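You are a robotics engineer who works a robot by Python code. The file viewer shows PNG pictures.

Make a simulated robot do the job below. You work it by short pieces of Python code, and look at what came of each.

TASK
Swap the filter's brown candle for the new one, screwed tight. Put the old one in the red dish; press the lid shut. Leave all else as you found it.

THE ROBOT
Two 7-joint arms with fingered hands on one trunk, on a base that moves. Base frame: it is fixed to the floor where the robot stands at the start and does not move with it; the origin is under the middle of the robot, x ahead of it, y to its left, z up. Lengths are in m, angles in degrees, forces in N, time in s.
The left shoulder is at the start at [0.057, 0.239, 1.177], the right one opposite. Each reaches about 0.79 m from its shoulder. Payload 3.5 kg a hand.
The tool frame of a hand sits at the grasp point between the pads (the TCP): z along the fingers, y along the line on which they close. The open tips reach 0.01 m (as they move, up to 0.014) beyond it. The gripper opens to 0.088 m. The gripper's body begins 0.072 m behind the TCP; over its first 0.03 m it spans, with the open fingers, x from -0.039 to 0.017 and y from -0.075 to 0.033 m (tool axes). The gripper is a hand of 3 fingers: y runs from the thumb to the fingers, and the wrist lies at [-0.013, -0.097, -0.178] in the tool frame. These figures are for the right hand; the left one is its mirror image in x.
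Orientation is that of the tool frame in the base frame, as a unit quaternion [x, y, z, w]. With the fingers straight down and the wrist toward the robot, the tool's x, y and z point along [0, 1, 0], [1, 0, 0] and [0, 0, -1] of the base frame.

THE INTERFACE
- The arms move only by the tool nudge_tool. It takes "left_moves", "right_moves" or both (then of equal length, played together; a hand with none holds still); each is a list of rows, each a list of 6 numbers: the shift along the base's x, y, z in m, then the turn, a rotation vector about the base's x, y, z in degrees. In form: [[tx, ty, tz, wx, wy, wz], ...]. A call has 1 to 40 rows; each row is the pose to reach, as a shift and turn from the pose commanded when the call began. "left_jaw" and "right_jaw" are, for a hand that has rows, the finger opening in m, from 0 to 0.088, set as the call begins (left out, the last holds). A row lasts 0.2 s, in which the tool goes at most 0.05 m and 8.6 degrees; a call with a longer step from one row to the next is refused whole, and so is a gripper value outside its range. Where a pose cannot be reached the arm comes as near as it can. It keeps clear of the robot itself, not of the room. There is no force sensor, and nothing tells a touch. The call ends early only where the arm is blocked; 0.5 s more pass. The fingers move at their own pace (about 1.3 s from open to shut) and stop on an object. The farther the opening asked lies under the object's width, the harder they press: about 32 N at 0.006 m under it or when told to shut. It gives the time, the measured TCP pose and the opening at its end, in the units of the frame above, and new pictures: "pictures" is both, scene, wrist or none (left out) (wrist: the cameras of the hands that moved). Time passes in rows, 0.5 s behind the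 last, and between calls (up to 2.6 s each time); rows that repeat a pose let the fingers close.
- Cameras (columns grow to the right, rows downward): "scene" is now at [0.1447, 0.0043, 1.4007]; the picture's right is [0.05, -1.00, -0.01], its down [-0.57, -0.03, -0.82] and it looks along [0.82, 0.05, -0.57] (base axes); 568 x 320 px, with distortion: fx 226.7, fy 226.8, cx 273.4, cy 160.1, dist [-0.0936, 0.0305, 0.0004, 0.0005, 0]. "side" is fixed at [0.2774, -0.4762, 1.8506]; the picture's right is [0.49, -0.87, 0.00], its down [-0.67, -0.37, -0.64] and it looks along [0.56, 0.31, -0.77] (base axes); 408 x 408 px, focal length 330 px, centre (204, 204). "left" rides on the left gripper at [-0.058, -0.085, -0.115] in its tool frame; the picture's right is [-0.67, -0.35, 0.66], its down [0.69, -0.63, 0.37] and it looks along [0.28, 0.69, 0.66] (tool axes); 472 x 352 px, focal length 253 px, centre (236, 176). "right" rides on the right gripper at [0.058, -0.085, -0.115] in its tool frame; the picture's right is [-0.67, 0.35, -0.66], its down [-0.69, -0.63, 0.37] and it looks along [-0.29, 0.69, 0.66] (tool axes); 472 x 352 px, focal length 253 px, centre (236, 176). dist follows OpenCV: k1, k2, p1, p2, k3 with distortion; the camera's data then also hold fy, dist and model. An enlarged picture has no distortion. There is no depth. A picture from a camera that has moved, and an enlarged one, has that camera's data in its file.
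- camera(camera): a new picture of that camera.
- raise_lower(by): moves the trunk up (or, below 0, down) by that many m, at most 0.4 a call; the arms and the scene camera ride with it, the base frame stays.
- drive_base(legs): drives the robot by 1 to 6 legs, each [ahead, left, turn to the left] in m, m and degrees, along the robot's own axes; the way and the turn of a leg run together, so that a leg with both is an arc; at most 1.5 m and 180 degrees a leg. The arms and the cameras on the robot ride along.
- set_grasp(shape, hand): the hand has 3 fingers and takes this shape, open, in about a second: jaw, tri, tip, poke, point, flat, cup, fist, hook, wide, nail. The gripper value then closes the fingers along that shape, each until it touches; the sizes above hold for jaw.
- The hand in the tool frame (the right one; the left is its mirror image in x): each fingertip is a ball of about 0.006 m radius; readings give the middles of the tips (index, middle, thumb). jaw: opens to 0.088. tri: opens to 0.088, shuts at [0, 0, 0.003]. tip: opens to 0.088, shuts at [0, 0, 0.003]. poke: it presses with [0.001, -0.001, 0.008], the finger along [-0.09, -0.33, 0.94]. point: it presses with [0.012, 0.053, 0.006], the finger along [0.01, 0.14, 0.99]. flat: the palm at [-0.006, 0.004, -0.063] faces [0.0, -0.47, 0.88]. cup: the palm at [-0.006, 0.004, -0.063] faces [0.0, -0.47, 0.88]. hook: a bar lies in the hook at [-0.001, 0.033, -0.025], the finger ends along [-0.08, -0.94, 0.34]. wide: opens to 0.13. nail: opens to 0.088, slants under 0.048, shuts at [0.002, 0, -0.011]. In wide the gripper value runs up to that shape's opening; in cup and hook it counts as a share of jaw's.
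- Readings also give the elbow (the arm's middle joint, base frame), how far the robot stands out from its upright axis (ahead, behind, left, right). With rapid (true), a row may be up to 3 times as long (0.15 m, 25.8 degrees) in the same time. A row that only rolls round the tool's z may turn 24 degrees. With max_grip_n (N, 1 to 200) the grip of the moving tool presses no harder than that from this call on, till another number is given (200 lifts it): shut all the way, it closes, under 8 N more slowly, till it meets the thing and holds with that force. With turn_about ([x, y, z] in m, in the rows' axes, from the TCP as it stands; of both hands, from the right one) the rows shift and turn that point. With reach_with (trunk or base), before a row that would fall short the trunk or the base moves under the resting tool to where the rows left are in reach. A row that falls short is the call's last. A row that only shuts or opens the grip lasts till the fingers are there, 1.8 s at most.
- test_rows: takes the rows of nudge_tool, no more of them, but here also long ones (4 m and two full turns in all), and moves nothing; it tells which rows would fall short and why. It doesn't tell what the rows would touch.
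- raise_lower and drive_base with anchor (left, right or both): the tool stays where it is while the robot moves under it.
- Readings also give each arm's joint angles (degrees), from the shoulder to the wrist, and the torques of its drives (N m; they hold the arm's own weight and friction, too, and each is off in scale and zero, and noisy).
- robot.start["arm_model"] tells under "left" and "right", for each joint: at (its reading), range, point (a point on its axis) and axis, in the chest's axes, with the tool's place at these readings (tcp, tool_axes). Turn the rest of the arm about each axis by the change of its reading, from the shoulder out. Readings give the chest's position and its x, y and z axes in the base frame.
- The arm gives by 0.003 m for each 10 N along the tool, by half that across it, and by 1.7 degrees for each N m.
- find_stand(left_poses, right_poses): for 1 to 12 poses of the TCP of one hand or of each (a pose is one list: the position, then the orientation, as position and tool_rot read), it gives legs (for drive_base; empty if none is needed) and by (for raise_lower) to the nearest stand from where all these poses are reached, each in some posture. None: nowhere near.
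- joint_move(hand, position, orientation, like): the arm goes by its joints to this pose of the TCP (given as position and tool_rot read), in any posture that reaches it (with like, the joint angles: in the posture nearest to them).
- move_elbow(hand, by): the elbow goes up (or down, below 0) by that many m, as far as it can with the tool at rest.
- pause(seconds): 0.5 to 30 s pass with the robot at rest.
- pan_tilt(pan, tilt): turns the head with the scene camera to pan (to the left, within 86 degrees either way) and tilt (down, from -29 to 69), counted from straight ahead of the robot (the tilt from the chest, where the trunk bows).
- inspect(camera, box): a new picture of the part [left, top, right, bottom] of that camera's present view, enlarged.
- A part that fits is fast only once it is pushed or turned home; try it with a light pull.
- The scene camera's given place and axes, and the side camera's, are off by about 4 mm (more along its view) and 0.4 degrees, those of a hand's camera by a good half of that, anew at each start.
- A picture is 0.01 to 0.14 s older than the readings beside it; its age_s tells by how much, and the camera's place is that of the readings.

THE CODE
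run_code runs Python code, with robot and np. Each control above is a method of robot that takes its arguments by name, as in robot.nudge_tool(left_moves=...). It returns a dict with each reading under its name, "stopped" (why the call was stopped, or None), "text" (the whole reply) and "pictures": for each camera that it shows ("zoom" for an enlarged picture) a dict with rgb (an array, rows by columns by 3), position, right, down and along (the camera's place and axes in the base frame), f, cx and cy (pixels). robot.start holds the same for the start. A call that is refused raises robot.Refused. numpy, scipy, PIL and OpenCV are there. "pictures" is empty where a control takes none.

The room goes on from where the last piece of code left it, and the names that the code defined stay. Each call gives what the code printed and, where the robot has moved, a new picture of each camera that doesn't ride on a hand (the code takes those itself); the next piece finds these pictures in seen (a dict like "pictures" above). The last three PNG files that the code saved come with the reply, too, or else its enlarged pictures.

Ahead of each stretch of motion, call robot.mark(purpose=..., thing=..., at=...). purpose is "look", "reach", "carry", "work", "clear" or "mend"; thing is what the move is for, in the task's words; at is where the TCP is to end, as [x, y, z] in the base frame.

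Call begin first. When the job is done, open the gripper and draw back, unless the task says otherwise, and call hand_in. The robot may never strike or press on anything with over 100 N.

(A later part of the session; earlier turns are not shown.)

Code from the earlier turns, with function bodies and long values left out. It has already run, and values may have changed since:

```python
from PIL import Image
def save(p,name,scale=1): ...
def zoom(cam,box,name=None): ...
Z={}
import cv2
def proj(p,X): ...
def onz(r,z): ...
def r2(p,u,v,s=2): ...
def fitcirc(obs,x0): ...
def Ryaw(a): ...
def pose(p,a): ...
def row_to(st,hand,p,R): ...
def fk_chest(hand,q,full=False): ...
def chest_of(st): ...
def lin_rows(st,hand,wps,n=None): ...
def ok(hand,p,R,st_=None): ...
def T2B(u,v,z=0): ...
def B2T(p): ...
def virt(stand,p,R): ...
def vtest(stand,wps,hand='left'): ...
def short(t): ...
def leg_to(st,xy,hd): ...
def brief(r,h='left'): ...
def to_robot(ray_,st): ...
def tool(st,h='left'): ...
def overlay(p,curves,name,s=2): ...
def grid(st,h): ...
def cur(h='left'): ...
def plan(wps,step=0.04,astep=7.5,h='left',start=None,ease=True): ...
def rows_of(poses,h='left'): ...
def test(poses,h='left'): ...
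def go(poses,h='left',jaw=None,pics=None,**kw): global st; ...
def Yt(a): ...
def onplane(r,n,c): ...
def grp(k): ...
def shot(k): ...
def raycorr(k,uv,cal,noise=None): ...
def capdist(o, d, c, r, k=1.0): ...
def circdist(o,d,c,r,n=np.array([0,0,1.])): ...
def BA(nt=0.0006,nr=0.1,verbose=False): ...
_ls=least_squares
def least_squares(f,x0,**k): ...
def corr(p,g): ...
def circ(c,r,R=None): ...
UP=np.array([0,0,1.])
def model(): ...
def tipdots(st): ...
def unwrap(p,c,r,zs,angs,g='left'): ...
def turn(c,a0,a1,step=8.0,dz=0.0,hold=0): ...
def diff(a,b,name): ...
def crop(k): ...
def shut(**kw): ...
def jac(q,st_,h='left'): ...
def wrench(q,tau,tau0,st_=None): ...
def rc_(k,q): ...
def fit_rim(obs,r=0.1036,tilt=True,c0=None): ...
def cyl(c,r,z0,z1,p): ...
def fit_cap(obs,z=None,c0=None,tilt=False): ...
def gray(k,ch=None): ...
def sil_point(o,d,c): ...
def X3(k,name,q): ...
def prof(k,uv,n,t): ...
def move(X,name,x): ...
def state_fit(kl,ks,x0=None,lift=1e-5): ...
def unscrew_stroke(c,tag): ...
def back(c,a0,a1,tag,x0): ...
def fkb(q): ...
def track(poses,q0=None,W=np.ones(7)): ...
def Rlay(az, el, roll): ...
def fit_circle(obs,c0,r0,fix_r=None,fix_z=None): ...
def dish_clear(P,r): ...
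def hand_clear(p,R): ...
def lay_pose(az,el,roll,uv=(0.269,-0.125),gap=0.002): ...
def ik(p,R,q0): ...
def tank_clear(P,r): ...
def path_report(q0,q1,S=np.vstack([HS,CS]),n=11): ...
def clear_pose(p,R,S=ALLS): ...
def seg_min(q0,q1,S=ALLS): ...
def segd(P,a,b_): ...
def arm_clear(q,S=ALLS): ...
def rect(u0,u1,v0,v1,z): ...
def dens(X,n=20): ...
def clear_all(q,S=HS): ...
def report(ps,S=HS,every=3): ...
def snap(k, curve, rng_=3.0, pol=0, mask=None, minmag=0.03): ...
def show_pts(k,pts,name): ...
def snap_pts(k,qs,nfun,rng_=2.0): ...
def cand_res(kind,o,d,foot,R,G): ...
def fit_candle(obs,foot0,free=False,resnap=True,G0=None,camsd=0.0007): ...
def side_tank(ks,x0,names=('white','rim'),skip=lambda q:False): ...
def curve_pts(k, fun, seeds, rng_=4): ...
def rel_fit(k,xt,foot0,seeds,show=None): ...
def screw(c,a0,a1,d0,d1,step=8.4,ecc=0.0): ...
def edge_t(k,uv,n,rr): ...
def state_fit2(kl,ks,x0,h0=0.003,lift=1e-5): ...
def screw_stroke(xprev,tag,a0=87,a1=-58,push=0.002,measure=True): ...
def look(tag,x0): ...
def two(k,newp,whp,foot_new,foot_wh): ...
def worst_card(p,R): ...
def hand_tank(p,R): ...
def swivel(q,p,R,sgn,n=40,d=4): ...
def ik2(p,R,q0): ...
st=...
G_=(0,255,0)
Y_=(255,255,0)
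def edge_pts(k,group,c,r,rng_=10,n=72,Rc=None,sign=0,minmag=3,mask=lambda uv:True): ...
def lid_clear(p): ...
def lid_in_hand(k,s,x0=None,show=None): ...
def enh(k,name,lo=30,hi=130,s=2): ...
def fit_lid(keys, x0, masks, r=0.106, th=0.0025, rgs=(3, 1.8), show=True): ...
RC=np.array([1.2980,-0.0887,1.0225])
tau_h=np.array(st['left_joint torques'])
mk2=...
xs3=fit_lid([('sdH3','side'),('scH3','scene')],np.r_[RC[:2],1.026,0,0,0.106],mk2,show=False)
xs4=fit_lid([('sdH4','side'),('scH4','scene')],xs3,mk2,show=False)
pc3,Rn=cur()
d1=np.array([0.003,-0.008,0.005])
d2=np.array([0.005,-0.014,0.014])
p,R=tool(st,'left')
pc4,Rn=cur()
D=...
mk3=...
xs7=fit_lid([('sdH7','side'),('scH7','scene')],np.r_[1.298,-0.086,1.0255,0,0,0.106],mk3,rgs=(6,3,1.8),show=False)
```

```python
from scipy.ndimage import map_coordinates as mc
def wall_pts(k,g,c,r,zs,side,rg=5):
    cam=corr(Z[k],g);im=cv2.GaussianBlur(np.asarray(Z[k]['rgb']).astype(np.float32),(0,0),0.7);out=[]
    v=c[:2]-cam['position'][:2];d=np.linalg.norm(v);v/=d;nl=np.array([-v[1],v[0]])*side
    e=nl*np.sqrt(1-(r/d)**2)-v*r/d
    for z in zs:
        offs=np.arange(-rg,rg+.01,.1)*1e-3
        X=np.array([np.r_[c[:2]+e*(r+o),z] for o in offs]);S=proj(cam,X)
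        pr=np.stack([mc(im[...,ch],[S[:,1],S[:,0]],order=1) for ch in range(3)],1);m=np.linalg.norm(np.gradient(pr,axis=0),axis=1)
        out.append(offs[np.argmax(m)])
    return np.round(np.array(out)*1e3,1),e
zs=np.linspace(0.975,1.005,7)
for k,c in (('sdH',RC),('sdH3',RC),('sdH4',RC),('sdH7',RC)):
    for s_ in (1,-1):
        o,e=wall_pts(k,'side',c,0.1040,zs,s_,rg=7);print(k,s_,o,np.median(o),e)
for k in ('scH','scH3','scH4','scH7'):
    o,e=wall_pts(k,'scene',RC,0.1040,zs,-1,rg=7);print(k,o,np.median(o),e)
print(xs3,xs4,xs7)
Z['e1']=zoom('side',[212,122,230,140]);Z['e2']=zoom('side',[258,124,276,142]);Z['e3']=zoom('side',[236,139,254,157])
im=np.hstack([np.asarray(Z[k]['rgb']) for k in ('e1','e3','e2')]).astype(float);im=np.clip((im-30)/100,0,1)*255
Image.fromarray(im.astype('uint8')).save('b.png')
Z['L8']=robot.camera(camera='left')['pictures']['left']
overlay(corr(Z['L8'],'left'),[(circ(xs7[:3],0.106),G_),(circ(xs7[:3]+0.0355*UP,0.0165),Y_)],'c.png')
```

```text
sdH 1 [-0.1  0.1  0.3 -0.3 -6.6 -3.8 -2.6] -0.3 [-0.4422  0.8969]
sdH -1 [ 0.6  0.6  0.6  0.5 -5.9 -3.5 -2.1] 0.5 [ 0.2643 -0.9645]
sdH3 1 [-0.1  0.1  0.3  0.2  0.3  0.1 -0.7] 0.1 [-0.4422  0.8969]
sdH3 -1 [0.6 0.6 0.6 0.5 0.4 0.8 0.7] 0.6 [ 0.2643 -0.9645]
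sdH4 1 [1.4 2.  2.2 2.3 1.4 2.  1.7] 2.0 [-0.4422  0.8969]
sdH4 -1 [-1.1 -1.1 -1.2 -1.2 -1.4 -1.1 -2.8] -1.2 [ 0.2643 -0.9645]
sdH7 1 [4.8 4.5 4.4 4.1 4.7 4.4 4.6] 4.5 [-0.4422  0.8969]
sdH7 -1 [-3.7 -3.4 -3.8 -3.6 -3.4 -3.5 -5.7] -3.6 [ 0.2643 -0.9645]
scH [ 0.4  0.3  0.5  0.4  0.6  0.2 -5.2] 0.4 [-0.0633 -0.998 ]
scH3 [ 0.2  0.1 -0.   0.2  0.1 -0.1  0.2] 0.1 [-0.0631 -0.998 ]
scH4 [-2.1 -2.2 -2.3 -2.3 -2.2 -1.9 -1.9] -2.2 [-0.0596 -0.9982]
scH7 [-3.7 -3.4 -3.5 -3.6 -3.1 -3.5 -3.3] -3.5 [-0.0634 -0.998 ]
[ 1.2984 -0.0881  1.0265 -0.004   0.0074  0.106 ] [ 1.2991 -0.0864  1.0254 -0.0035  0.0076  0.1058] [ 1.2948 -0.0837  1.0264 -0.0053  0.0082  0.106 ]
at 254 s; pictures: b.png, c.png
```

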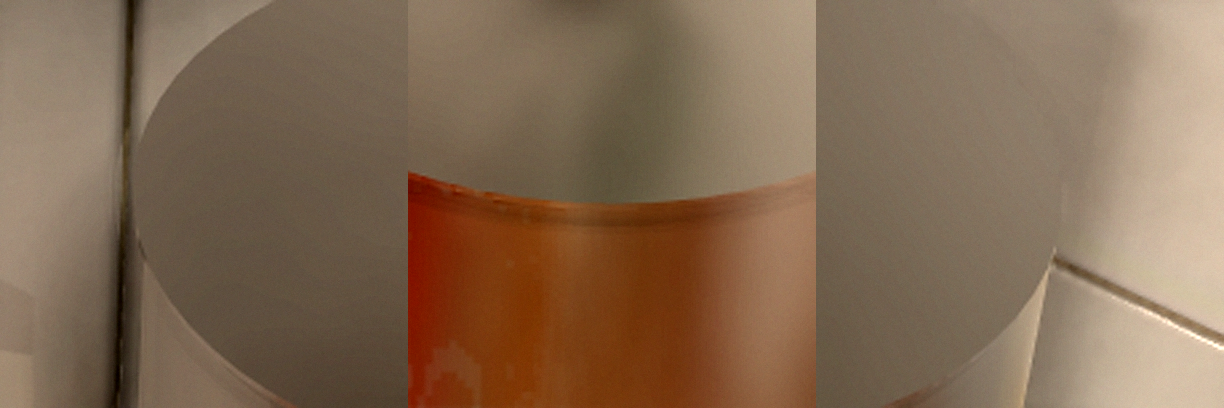

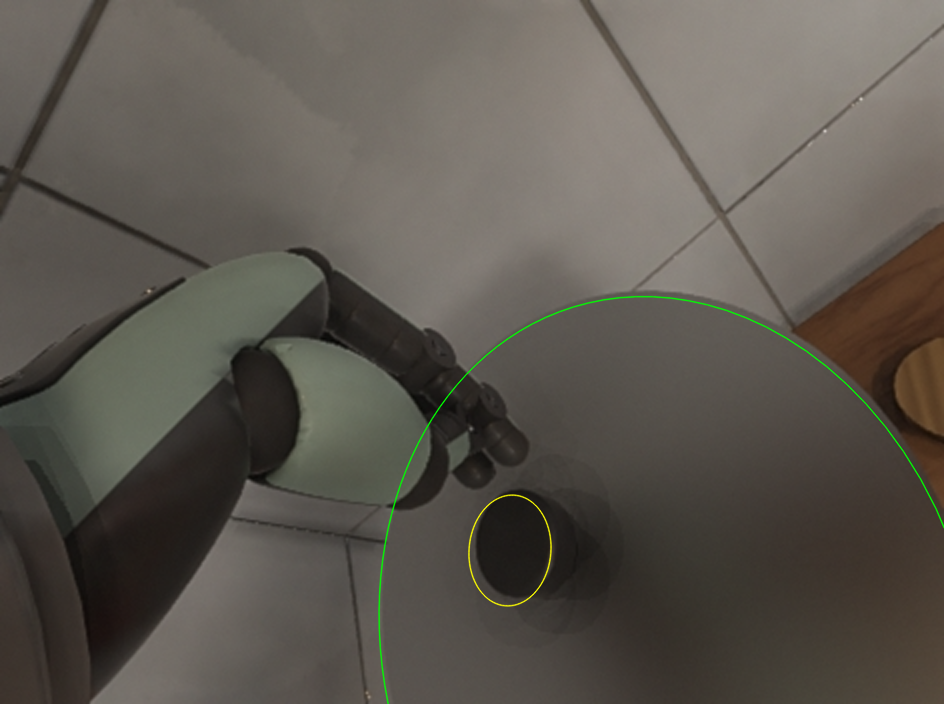

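```python
E=edge_pts('L8','left',xs7[:3],0.106,rng_=5,n=160,minmag=2,mask=lambda u:(u[0]>500 and u[1]<520))
x,r_=fit_circle({'L8':E},xs7[:3],0.106,fix_r=0.1062);print(len(E),x,np.std(r_))
Z['Lkn']=zoom('left',[228,232,308,292])
kz=1.0615
E2=edge_pts('Lkn','left',np.r_[1.296,-0.0855,kz],0.016,rng_=14,n=60,sign=1,minmag=2,mask=lambda u:u[0]<400)
for fz in (1.060,1.062,1.064):
    x2,r_=fit_circle({'Lkn':E2},np.r_[1.296,-0.0855,kz],0.016,fix_z=fz);print(len(E2),x2,np.std(r_))
kc=np.array([1.2960,-0.0852,0])
Rv=Yt(5)
robot.mark(purpose='reach',thing='lid',at=[1.296,-0.0852,1.046])
pc5,_=cur();tg=kc+1.075*UP
go(plan([(pc5*0.35+tg*0.65+0.005*UP,Rv),(tg,Rv)],step=0.007),jaw=0.048,max_grip_n=200)
print(st['left_fingertips'])
p,R=tool(st,'left')
Z['L9']=zoom('left',[180,140,380,290])
overlay(corr(Z['L9'],'left'),[(circ(kc+kz*UP,0.0165),Y_)],'a.png')
Z['sdH8']=zoom('side',[208,96,280,168],'b.png');Z['scH8']=zoom('scene',[198,94,298,150],'c.png')
```

```text
46 [ 1.2962 -0.0859  1.0262  0.1062] 0.4911807080938965
26 [ 1.2958 -0.0861  1.06    0.0163] 0.1385799032138497
26 [ 1.2946 -0.0872  1.062   0.0161] 0.13466414046442848
26 [ 1.2935 -0.0882  1.064   0.0158] 0.13333333333333336
t 256.0 stopped None |pos [1.2946, -0.0865, 1.0757] rot [0.742, 0.671, 0.0, 0.004] open 0.0469
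  q [45.5, 133.1, -95.1, 70.1, 143.1, -37.8, 26.9] tau [0.12, 12.19, 3.34, -3.3, 0.15, 0.28, 0.02] elbow [0.9266, -0.0036, 1.3365] base [0.4492, -0.0845, -80.4] chest [0.4483, -0.0905, 1.174]
  err [-0.0014 -0.0013  0.0007] [-0.3394 -0.3078 -0.1531]
[[-0.0047, 0.0291, 0.0031], [0.0094, 0.0295, 0.003], [-0.0001, -0.0301, 0.0032]]
at 256 s; pictures: scene, side, a.png, b.png, c.png
```

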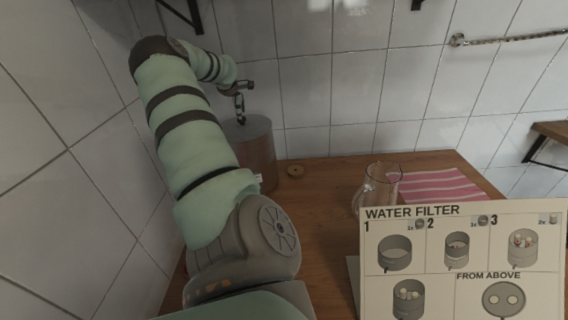

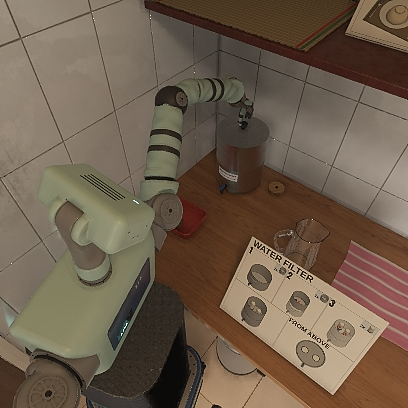

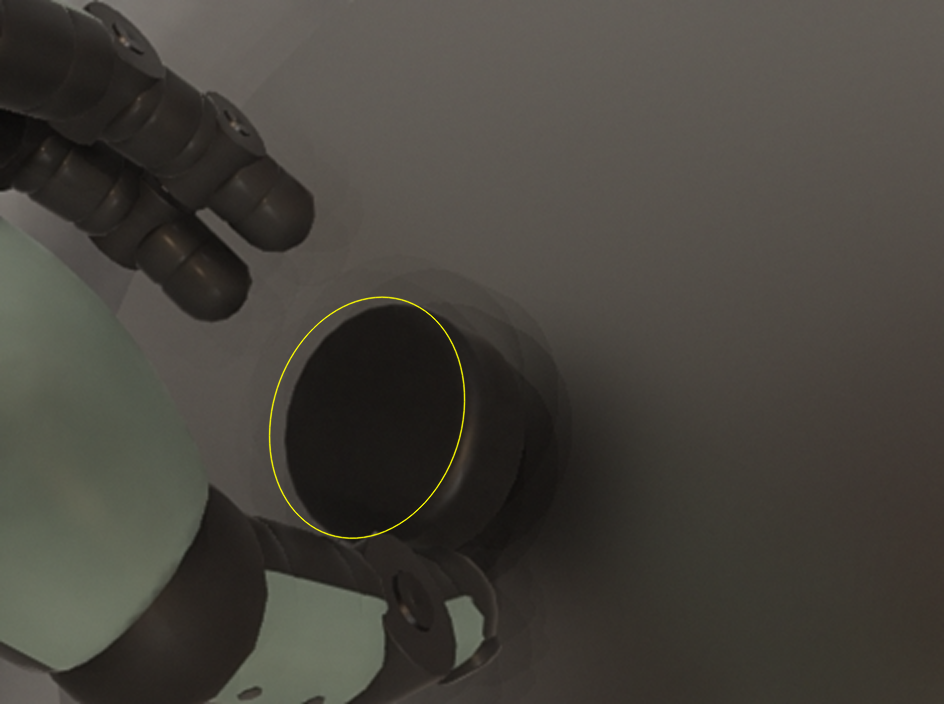

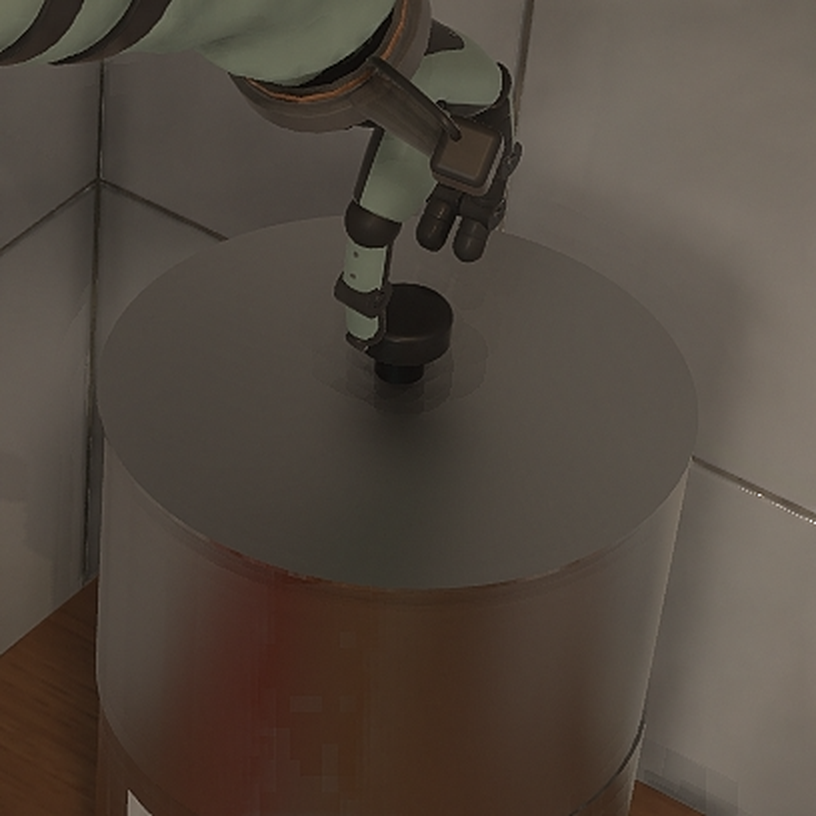

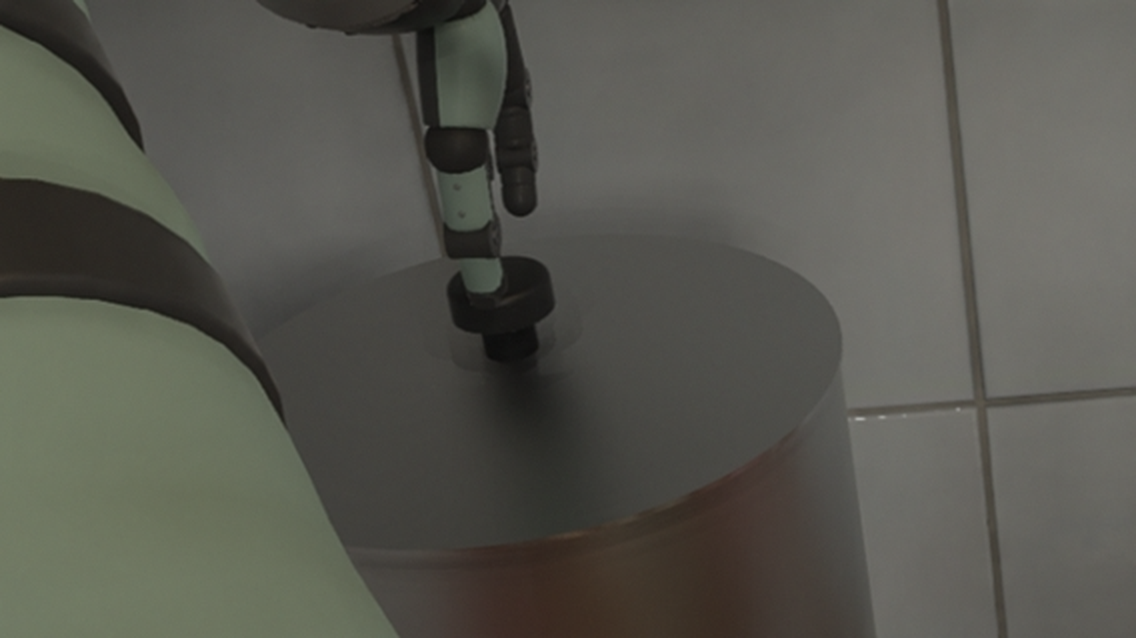

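```python
tau_f=np.array(st['left_joint torques'])
b=np.array([1.2970,-0.0852,0])
robot.mark(purpose='work',thing='lid',at=[1.297,-0.0855,1.036])
zs_=[1.070,1.061,1.053,1.048,1.045,1.042,1.039,1.036]
go([(b+z*UP+np.array([0.15,-0.04,0])*max(0,1.046-z),Rv) for z in zs_])
print(wrench(np.array(st['left_joint angles']),st['left_joint torques'],tau_f),st['left_fingertips'])
Z['sdH9']=zoom('side',[208,96,280,168],'a.png');Z['scH9']=zoom('scene',[198,94,298,150],'b.png');diff('sdH8','sdH9','c.png')
xs9=fit_lid([('sdH9','side'),('scH9','scene')],xs7,mk3,show=False)
```

```text
t 258.1 stopped None |pos [1.2985, -0.0862, 1.0427] rot [0.741, 0.672, 0.0, 0.004] open 0.0473
  q [46.8, 129.6, -99.9, 69.6, 143.0, -32.4, 25.4] tau [-0.51, 7.47, 0.22, -1.05, 0.09, -0.32, -0.03] elbow [0.9372, -0.0118, 1.3197] base [0.4492, -0.0845, -80.4] chest [0.4482, -0.0911, 1.1745]
  err [ 0.     -0.0006  0.0067] [-0.3394 -0.3078  0.0087]
[  4.0035   2.4369 -12.2351  -0.407    0.1014  -0.1931] [[-0.0047, 0.0291, 0.0031], [0.0094, 0.0295, 0.003], [-0.0001, -0.0301, 0.0032]]
111 centre [ 1.2951 -0.0834  1.0259] normal [0.0062 0.0077 1.    ] r 0.1061 rms 1.16
at 258 s; pictures: scene, side, a.png, b.png, c.png
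```

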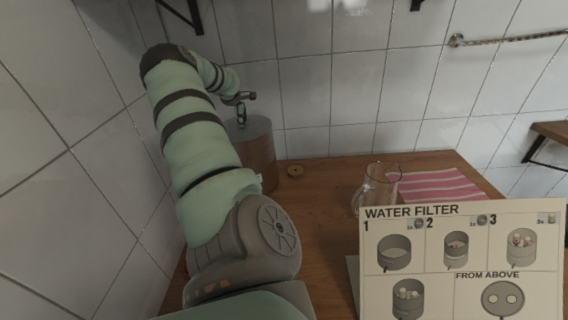

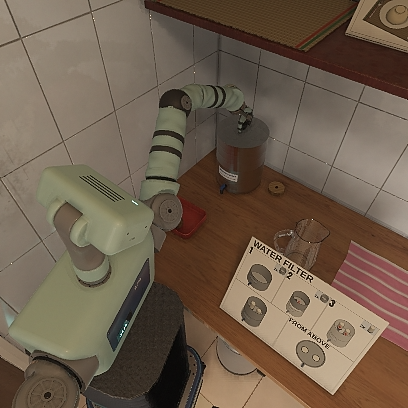

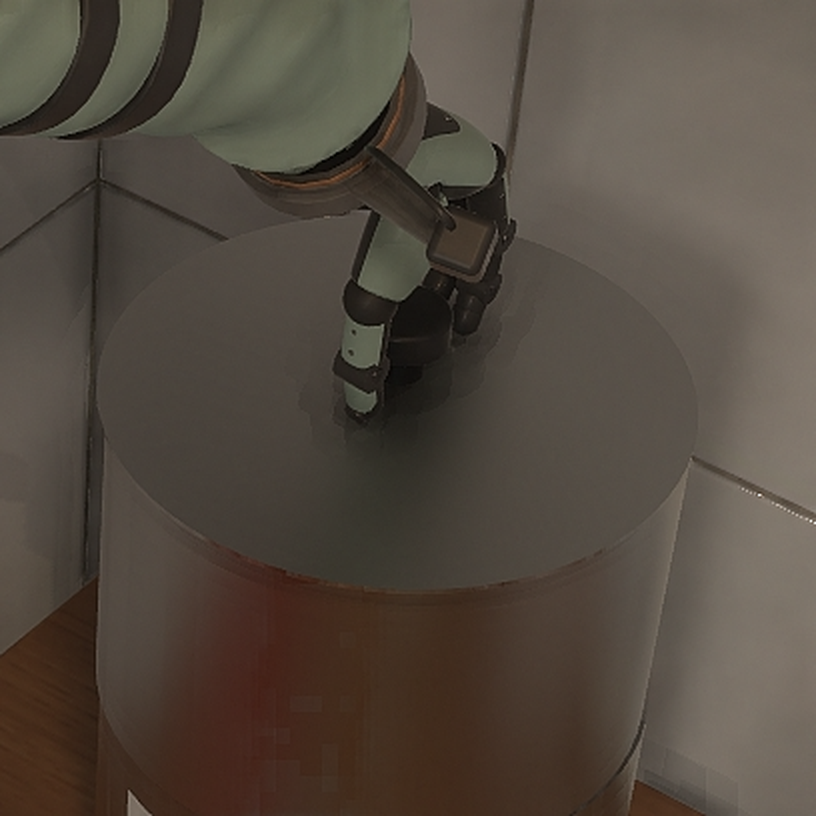

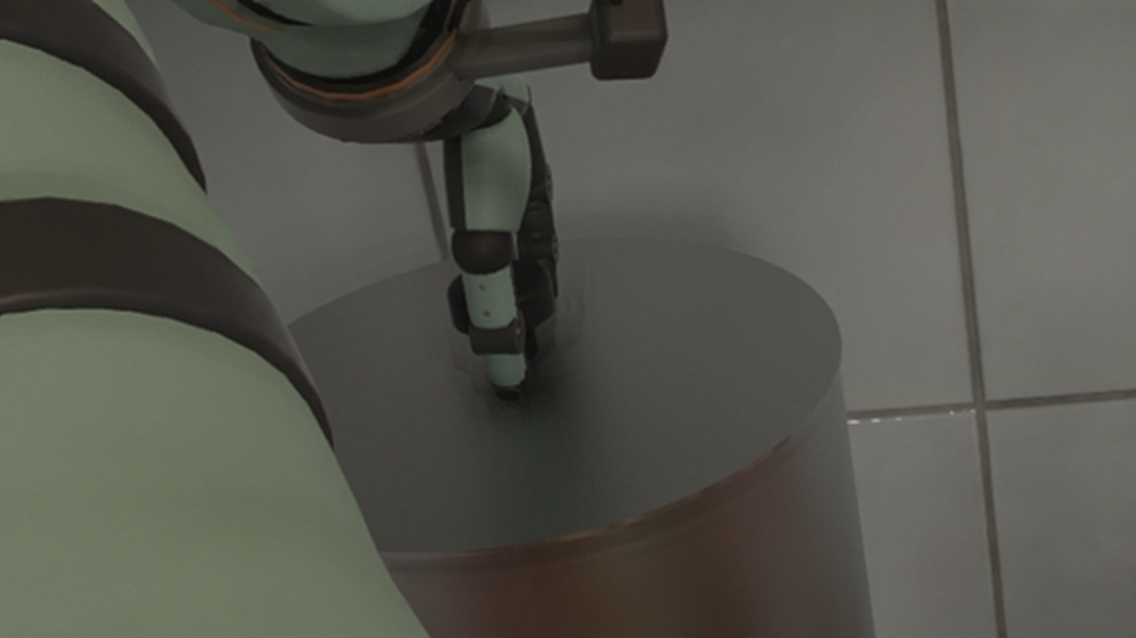

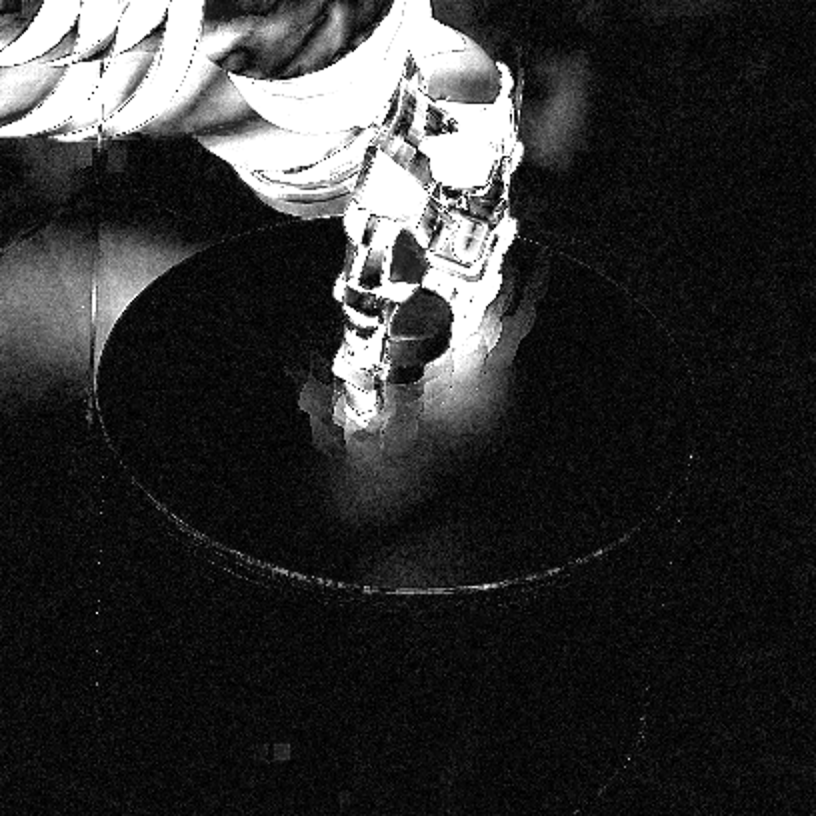

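```python
pc6,_=cur()
robot.mark(purpose='work',thing='lid',at=[float(v) for v in pc6-0.012*UP])
go([(pc6+np.array([-0.0008,-0.0008,-0.012])*t,Rv) for t in (0.15,0.38,0.62,0.85,1)])
print(wrench(np.array(st['left_joint angles']),st['left_joint torques'],tau_f),st['left_fingertips'])
Z['sdH10']=zoom('side',[208,96,280,168],'a.png');Z['scH10']=zoom('scene',[198,94,298,150],'b.png');diff('sdH9','sdH10','c.png')
xs10=fit_lid([('sdH10','side'),('scH10','scene')],xs9,mk3,show=False)
```

```text
t 259.7 stopped None |pos [1.2962, -0.0857, 1.0411] rot [0.74, 0.672, 0.001, 0.006] open 0.0481
  q [46.9, 129.2, -100.6, 69.7, 142.9, -31.4, 25.3] tau [-2.23, -3.59, -4.78, 6.44, 0.42, -1.81, -0.14] elbow [0.9426, -0.0127, 1.3228] base [0.4492, -0.0845, -80.4] chest [0.4421, -0.0911, 1.1739]
  err [-0.0015  0.0007  0.0171] [-0.4325 -0.5469  0.0857]
[  5.0344   4.2172 -38.0109  -1.2482  -0.257   -0.6117] [[-0.0047, 0.0291, 0.0031], [0.0094, 0.0316, 0.0035], [0.0003, -0.0292, 0.0018]]
113 centre [ 1.2945 -0.0838  1.0252] normal [0.0094 0.0039 0.9999] r 0.1060 rms 0.65
at 260 s; pictures: scene, side, a.png, b.png, c.png
```

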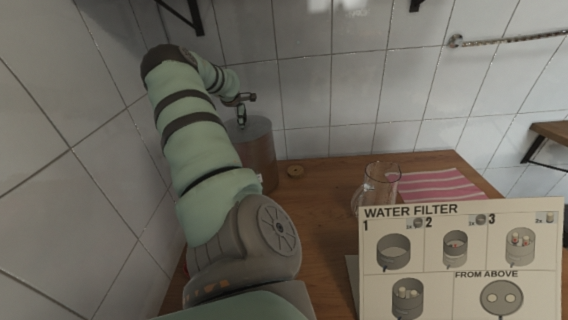

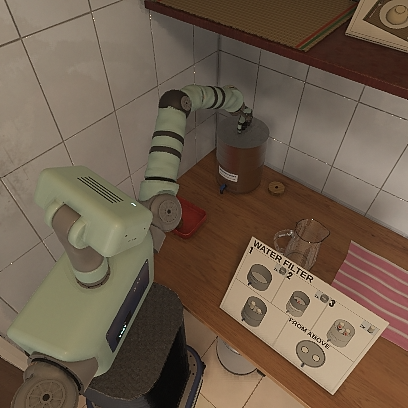

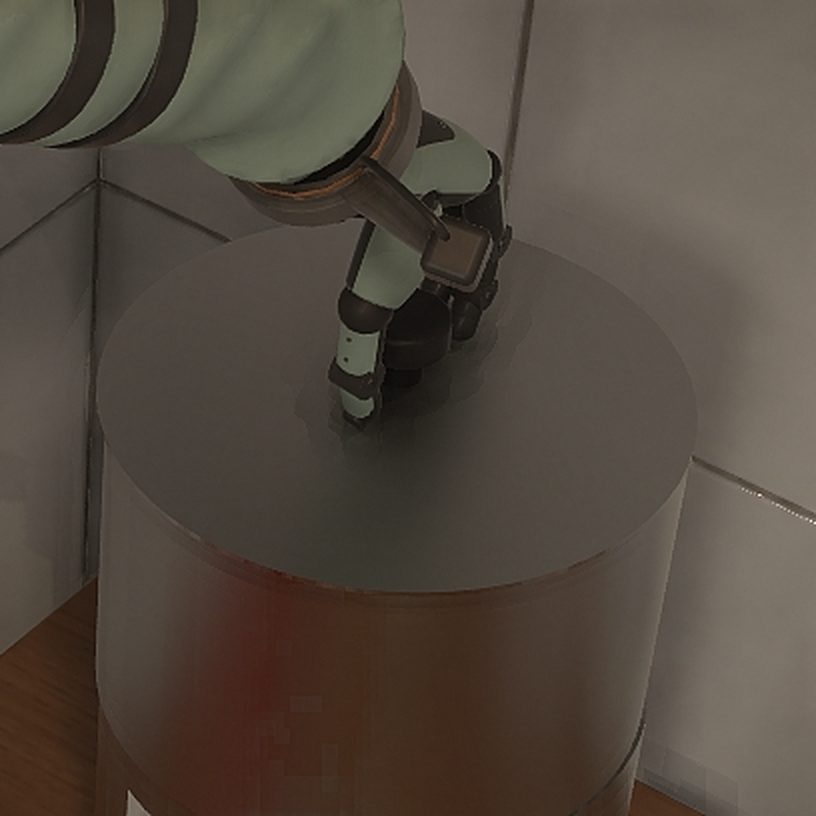

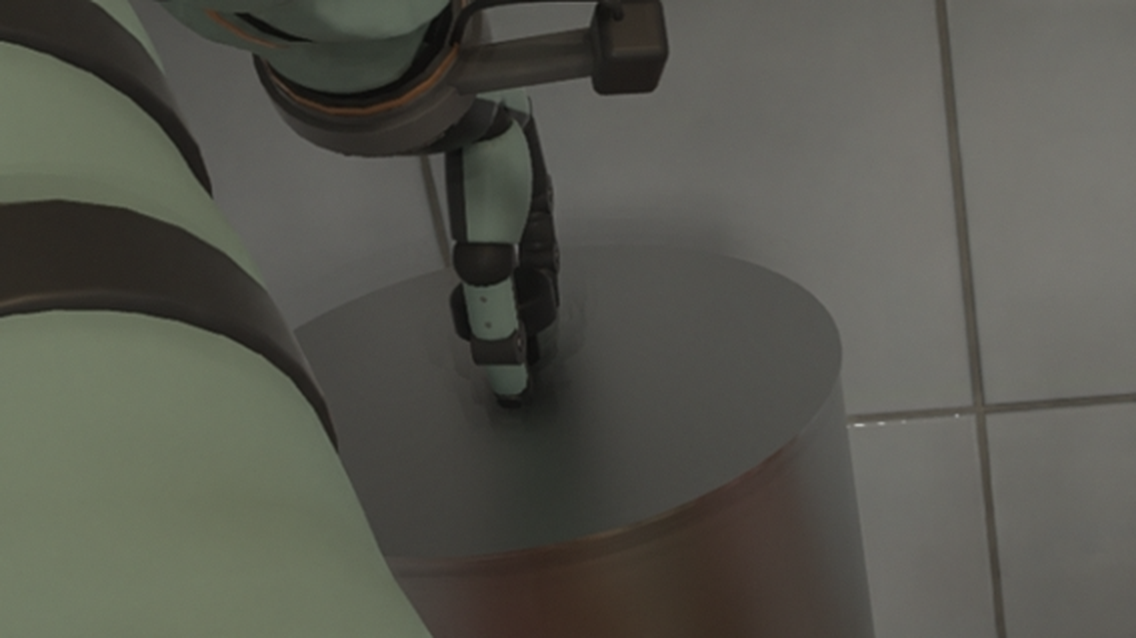

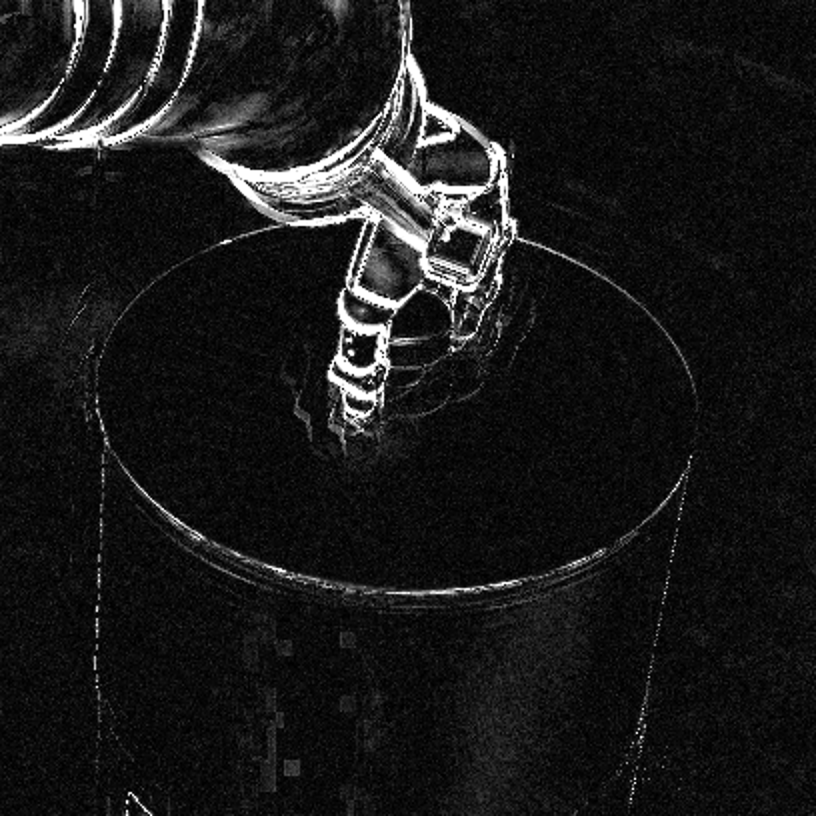

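```python
pc7,_=cur()
tg=np.array([1.2962,-0.0858,1.0555])
robot.mark(purpose='reach',thing='lid',at=[float(v) for v in tg])
go([(pc7+(tg-pc7)*t,Rv) for t in (0.1,0.3,0.5,0.7,0.9,1)])
tau_u=np.array(st['left_joint torques']);st_u=st
Z['sdH11']=zoom('side',[208,96,280,168],'a.png');Z['scH11']=zoom('scene',[198,94,298,150]);diff('sdH8','sdH11','c.png')
xs11=fit_lid([('sdH11','side'),('scH11','scene')],xs9,mk3,show=False)
xs8=fit_lid([('sdH8','side'),('scH8','scene')],xs9,mk3,show=False)
def lid_shift(ka,kb,x=xs7):
    # shift of the lid's outline between two side pictures, in mm (left, up), far and near edge apart
    cam=corr(Z[ka],'side');ims=[cv2.GaussianBlur(np.asarray(Z[k]['rgb']).astype(np.float32),(0,0),0.8) for k in (ka,kb)];rows=[]
    for a in np.linspace(0,2*np.pi,160,endpoint=False):
        e=np.array([np.cos(a),np.sin(a),0]);X=x[:3]+0.106*e;uv=proj(cam,X[None])[0]
        if 250<uv[0]*2<580 and uv[1]*2<290: continue
        t2=proj(cam,(X+1e-4*np.array([-e[1],e[0],0]))[None])[0]-uv;t2/=np.linalg.norm(t2);nn=np.array([t2[1],-t2[0]])
        pf=lambda im,t:np.gradient(np.stack([mc(im[...,ch],[(uv[1]+t*nn[1]),(uv[0]+t*nn[0])],order=1) for ch in range(3)],1),axis=0)
        t=np.arange(-3,3.01,.25);A_=pf(ims[0],t);ss=np.arange(-7,7.01,.1)
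        cc=np.array([(lambda B:np.sum(A_*B)/np.linalg.norm(A_)/np.linalg.norm(B))(pf(ims[1],t+s)) for s in ss]);i=cc.argmax()
        if cc[i]>0.9 and np.linalg.norm(A_)>1.2:
            J=[(proj(cam,(X+1e-3*d)[None])[0]-uv)@nn for d in (np.array([-0.35,0.93,0]),UP,UP*(e@[0.93,0.35,0]))];rows.append(J+[ss[i]])
    M=np.array(rows);s=_ls(lambda y:M[:,:3]@y-M[:,3],np.zeros(3),loss='soft_l1',f_scale=0.15)
    print(ka,kb,len(M),'left, up, far-edge-up (mm)',np.round(s.x,2));return s.x
for k in ('sdH7','sdH9','sdH10','sdH11'): lid_shift('sdH8',k)
Z['L10']=zoom('left',[180,140,380,290],'b.png')
```

```text
t 261.4 stopped None |pos [1.2977, -0.0854, 1.0574] rot [0.742, 0.671, 0.0, 0.004] open 0.0494
  q [46.2, 131.6, -97.5, 70.4, 142.4, -34.8, 26.6] tau [-0.54, 12.88, 3.73, -3.09, -0.01, 0.33, 0.04] elbow [0.9348, -0.0044, 1.3302] base [0.4491, -0.0845, -80.4] chest [0.4486, -0.0906, 1.1733]
  err [0.0015 0.0004 0.0019] [-0.3394 -0.3078 -0.1531]
110 centre [ 1.2944 -0.0838  1.0254] normal [0.0093 0.0045 0.9999] r 0.1060 rms 1.02
111 centre [ 1.2947 -0.0837  1.0264] normal [0.0079 0.0074 0.9999] r 0.1060 rms 1.05
sdH8 sdH7 120 left, up, far-edge-up (mm) [ 0.   -0.01 -0.  ]
sdH8 sdH9 101 left, up, far-edge-up (mm) [ 0.01 -0.16  0.04]
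sdH8 sdH10 94 left, up, far-edge-up (mm) [ 0.16 -1.45 -0.02]
sdH8 sdH11 103 left, up, far-edge-up (mm) [ 0.1  -1.35 -0.05]
at 261 s; pictures: scene, side, a.png, c.png, b.png
```

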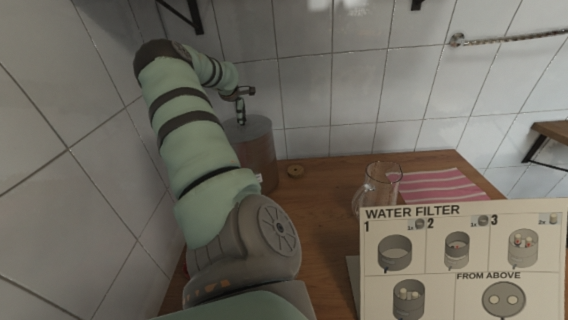

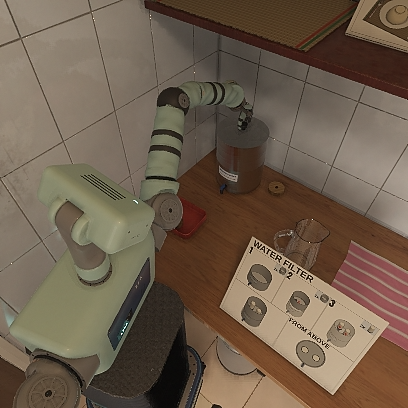

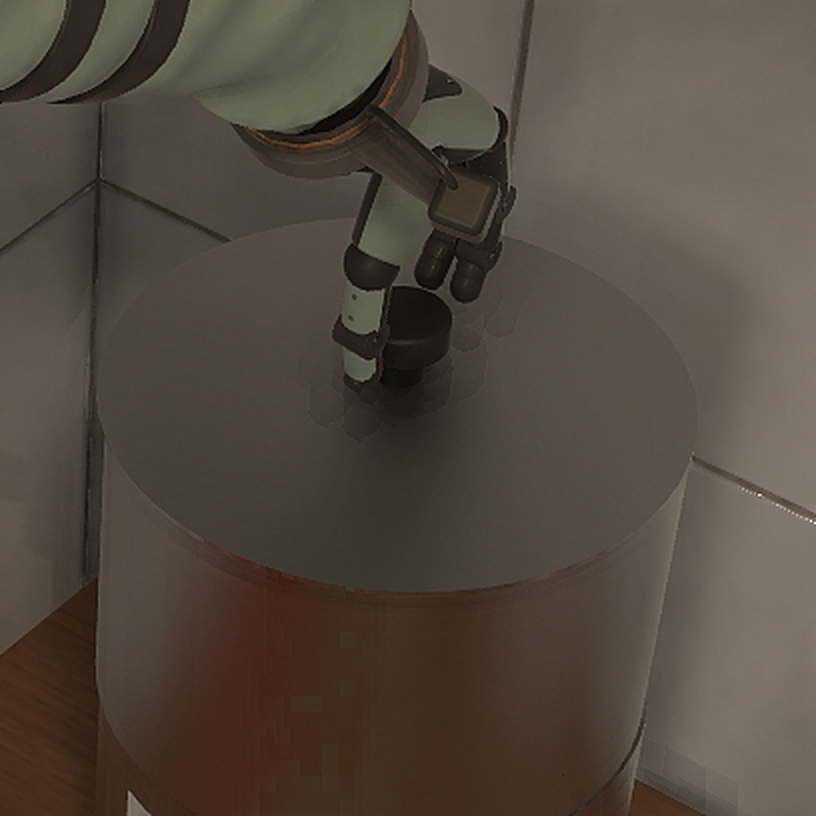

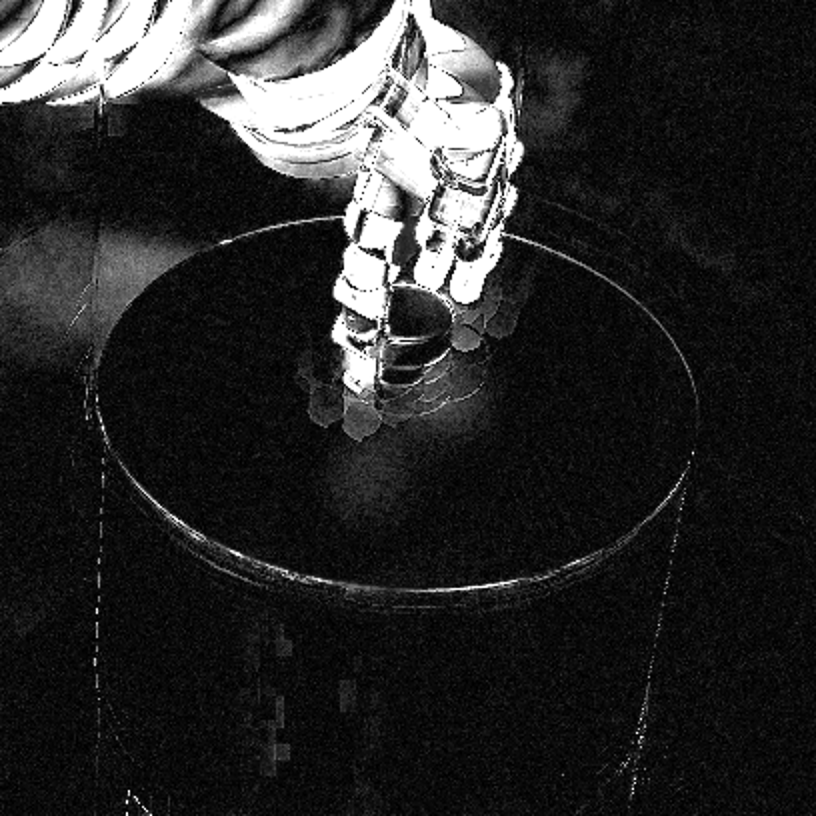

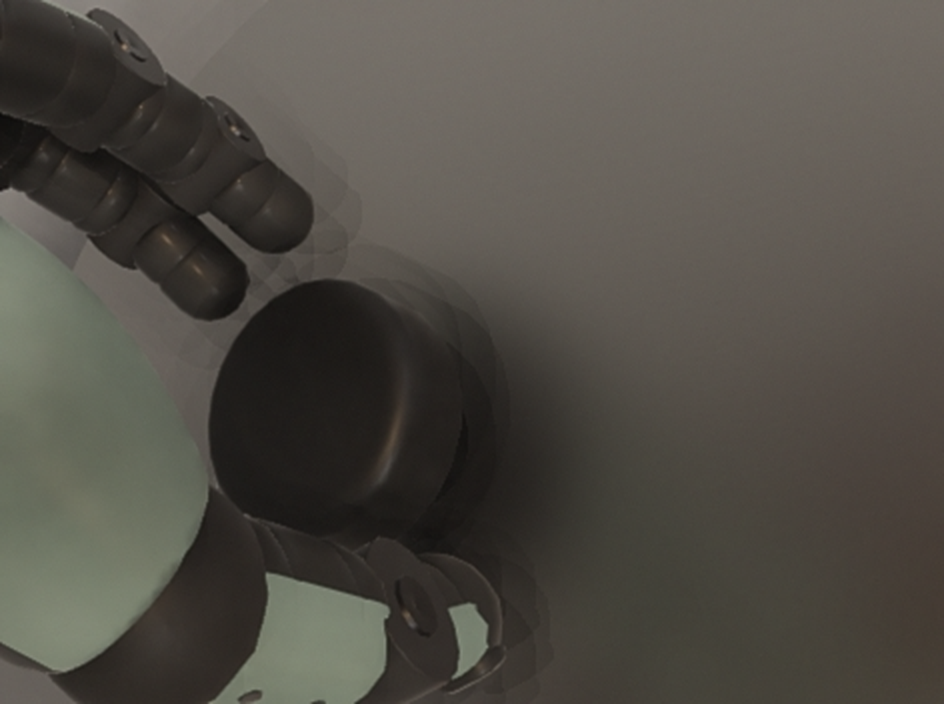

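```python
pc8,_=cur()
g=pc8+np.array([-0.0012,-0.0003,-0.002])
robot.mark(purpose='work',thing='lid',at=[float(v) for v in g+0.004*UP])
go([(g,Rv)]*4,jaw=0.0,max_grip_n=10)
print(st['left_fingertips'])
if st['left_opening']>0.033: go([(g,Rv)]*2)
tau_g=np.array(st['left_joint torques']);pg=tool(st,'left')[0]
Z['sdH12']=zoom('side',[208,96,280,168]);lid_shift('sdH11','sdH12')
if 0.018<st['left_opening']<0.033:
    go([(g+UP*d,Rv) for d in (0.0015,0.003,0.004)])
    print('pull',wrench(np.array(st['left_joint angles']),st['left_joint torques'],tau_g),'rise',tool(st,'left')[0]-pg,st['left_fingertips'])
    Z['sdH13']=zoom('side',[208,96,280,168],'a.png');lid_shift('sdH11','sdH13');diff('sdH11','sdH13','c.png')
Z['L11']=zoom('left',[180,140,380,290],'b.png')
```

```text
t 262.7 stopped None |pos [1.2954, -0.0856, 1.054] rot [0.741, 0.671, 0.0, 0.003] open 0.0273
  q [45.9, 131.6, -97.6, 71.1, 142.0, -34.0, 26.8] tau [-0.3, 12.22, 3.13, -3.03, 0.2, -0.03, -0.04] elbow [0.9348, -0.0044, 1.3302] base [0.4492, -0.0845, -80.4] chest [0.4485, -0.0907, 1.1733]
  err [0.0004 0.0005 0.0005] [-0.2548 -0.231  -0.0762]
[[-0.005, 0.0199, 0.0038], [0.0088, 0.022, 0.0037], [0.0007, -0.0199, 0.0015]]
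sdH11 sdH12 114 left, up, far-edge-up (mm) [ 0.01 -0.01  0.01]
t 263.7 stopped None |pos [1.2967, -0.0874, 1.0564] rot [0.741, 0.671, -0.002, 0.003] open 0.0241
  q [45.8, 131.9, -97.2, 71.2, 141.9, -34.4, 27.0] tau [0.29, 15.4, 4.83, -4.42, 0.13, 0.4, -0.03] elbow [0.9341, -0.0058, 1.3326] base [0.4492, -0.0845, -80.4] chest [0.4514, -0.091, 1.1736]
  err [ 0.0017 -0.0013 -0.0011] [-0.4088 -0.0612 -0.0762]
pull [-2.2515 -1.0596  7.0855  0.2424 -0.2214  0.1161] rise [ 0.0013 -0.0018  0.0024] [[-0.0044, 0.0183, 0.0041], [0.0102, 0.0194, 0.0033], [-0.0003, -0.0194, 0.0012]]
sdH11 sdH13 113 left, up, far-edge-up (mm) [ 0.08 -0.23 -0.04]
at 264 s; pictures: scene, side, a.png, c.png, b.png
```

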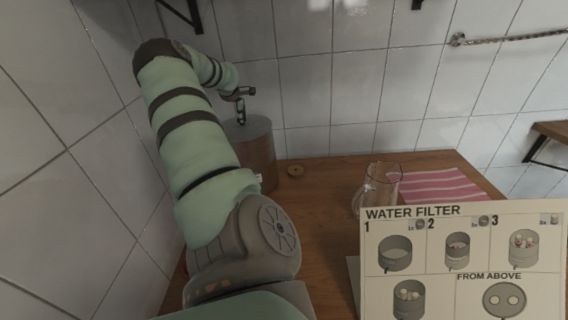

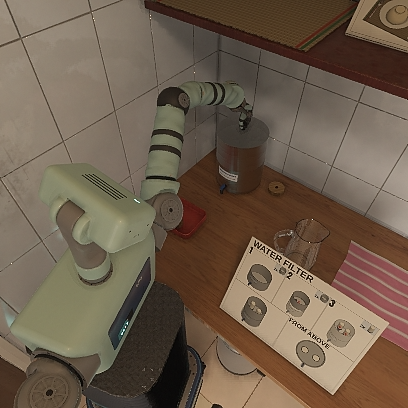

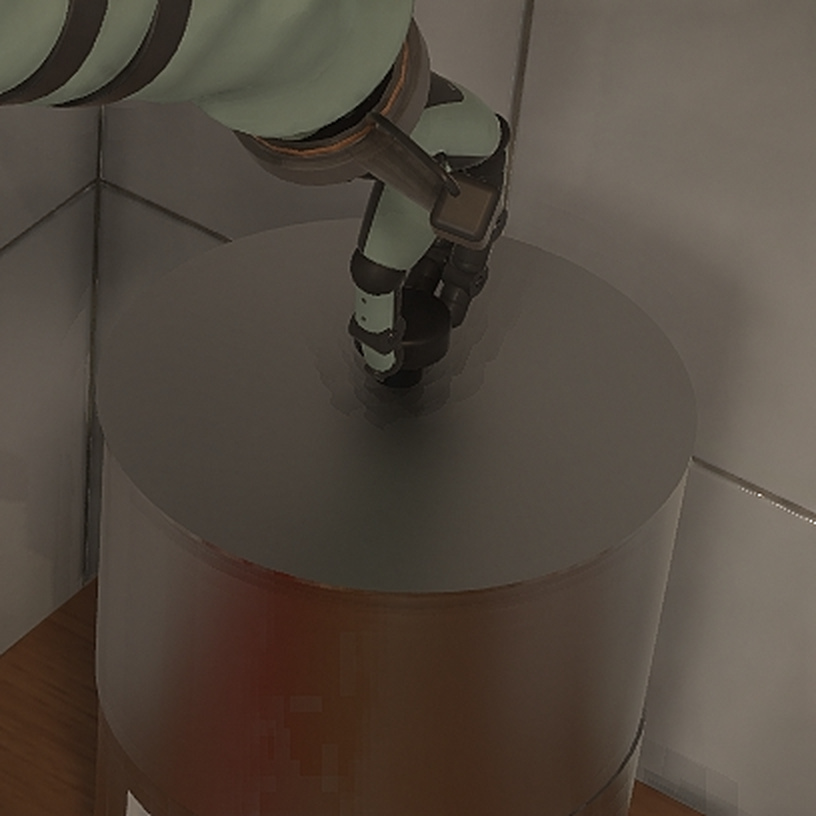

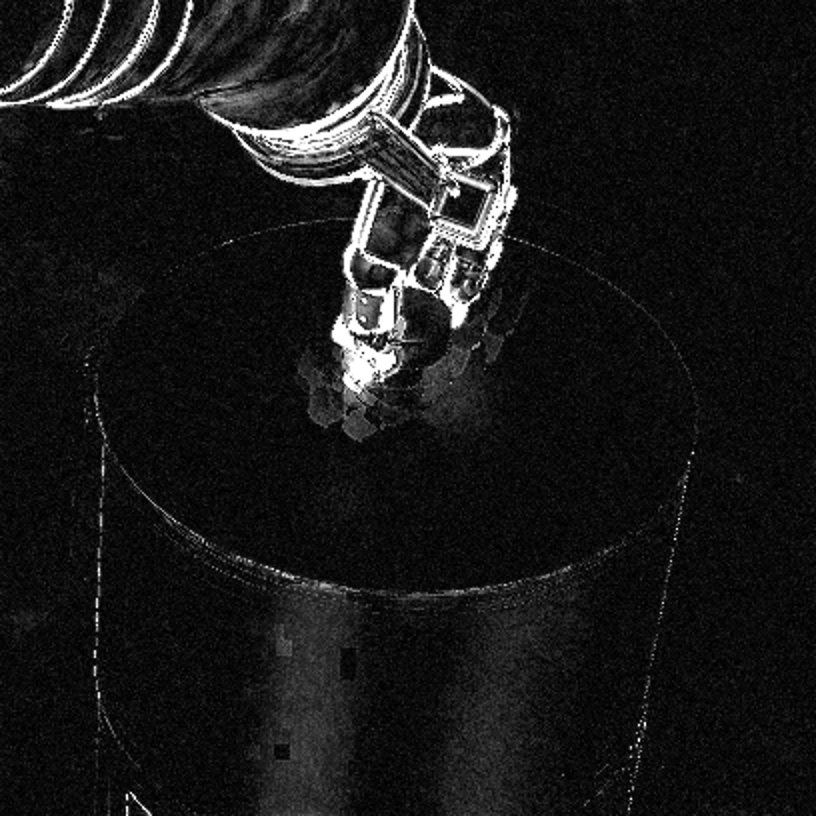

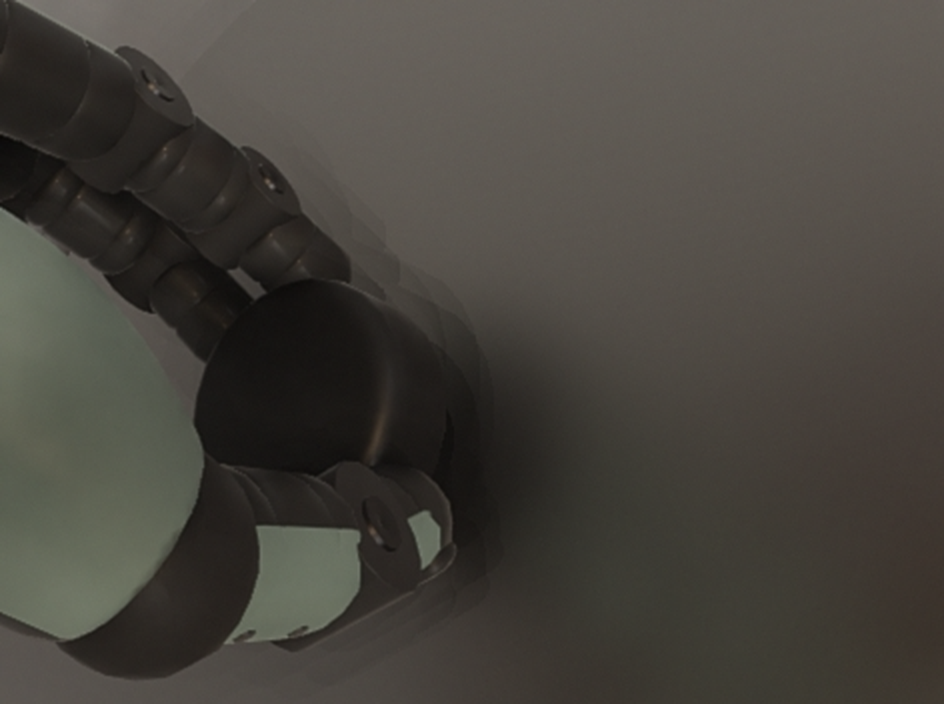

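```python
pc9,_=cur()
end=T2B(0.43,-0.22,1.13)
rel=[(pc9-0.003*UP,Rv)]*4
ps=rel+plan([(pc9+0.045*UP,Rv),(T2B(0.56,-0.21,1.125),Rv),(end,Rv)],start=rel[-1],step=0.03)
report(ps,every=4)
```

```text
15 {'tank': 0.021, 'jug': 0.358, 'card': 0.309, 'wall': 0.193, 'back': 0.117, 'low': 0.288}
    [ 44. 132. -96.  72. 141. -34.  28.] [ 0.2521 -0.1939  1.33  ] [ 0.5221 -0.2034  1.2323]
    [ 44. 133. -95.  71. 141. -37.  29.] [ 0.2489 -0.1927  1.3333] [ 0.5221 -0.2035  1.2453]
    [ 40. 148. -88.  88. 139. -39.  34.] [ 0.1856 -0.1796  1.3854] [ 0.4595 -0.206   1.303 ]
    [ 35. 167. -89. 114. 134. -29.  38.] [ 0.097  -0.1848  1.4293] [ 0.3557 -0.2136  1.3076]
    [ 35. 171. -89. 119. 133. -28.  39.] [ 0.0764 -0.1879  1.4352] [ 0.3323 -0.2159  1.3077]
left hand would fall short: row 9, 10, 11, 12, 13, 14, 15 (row 9: joint 2 at its end (1 is at the shoulder); short by 0.008 m and 0.0 degrees; another posture of the arm reaches the last pose; with reach_with the robot looks for a place from which th
at 264 s; pictures: scene, side
```

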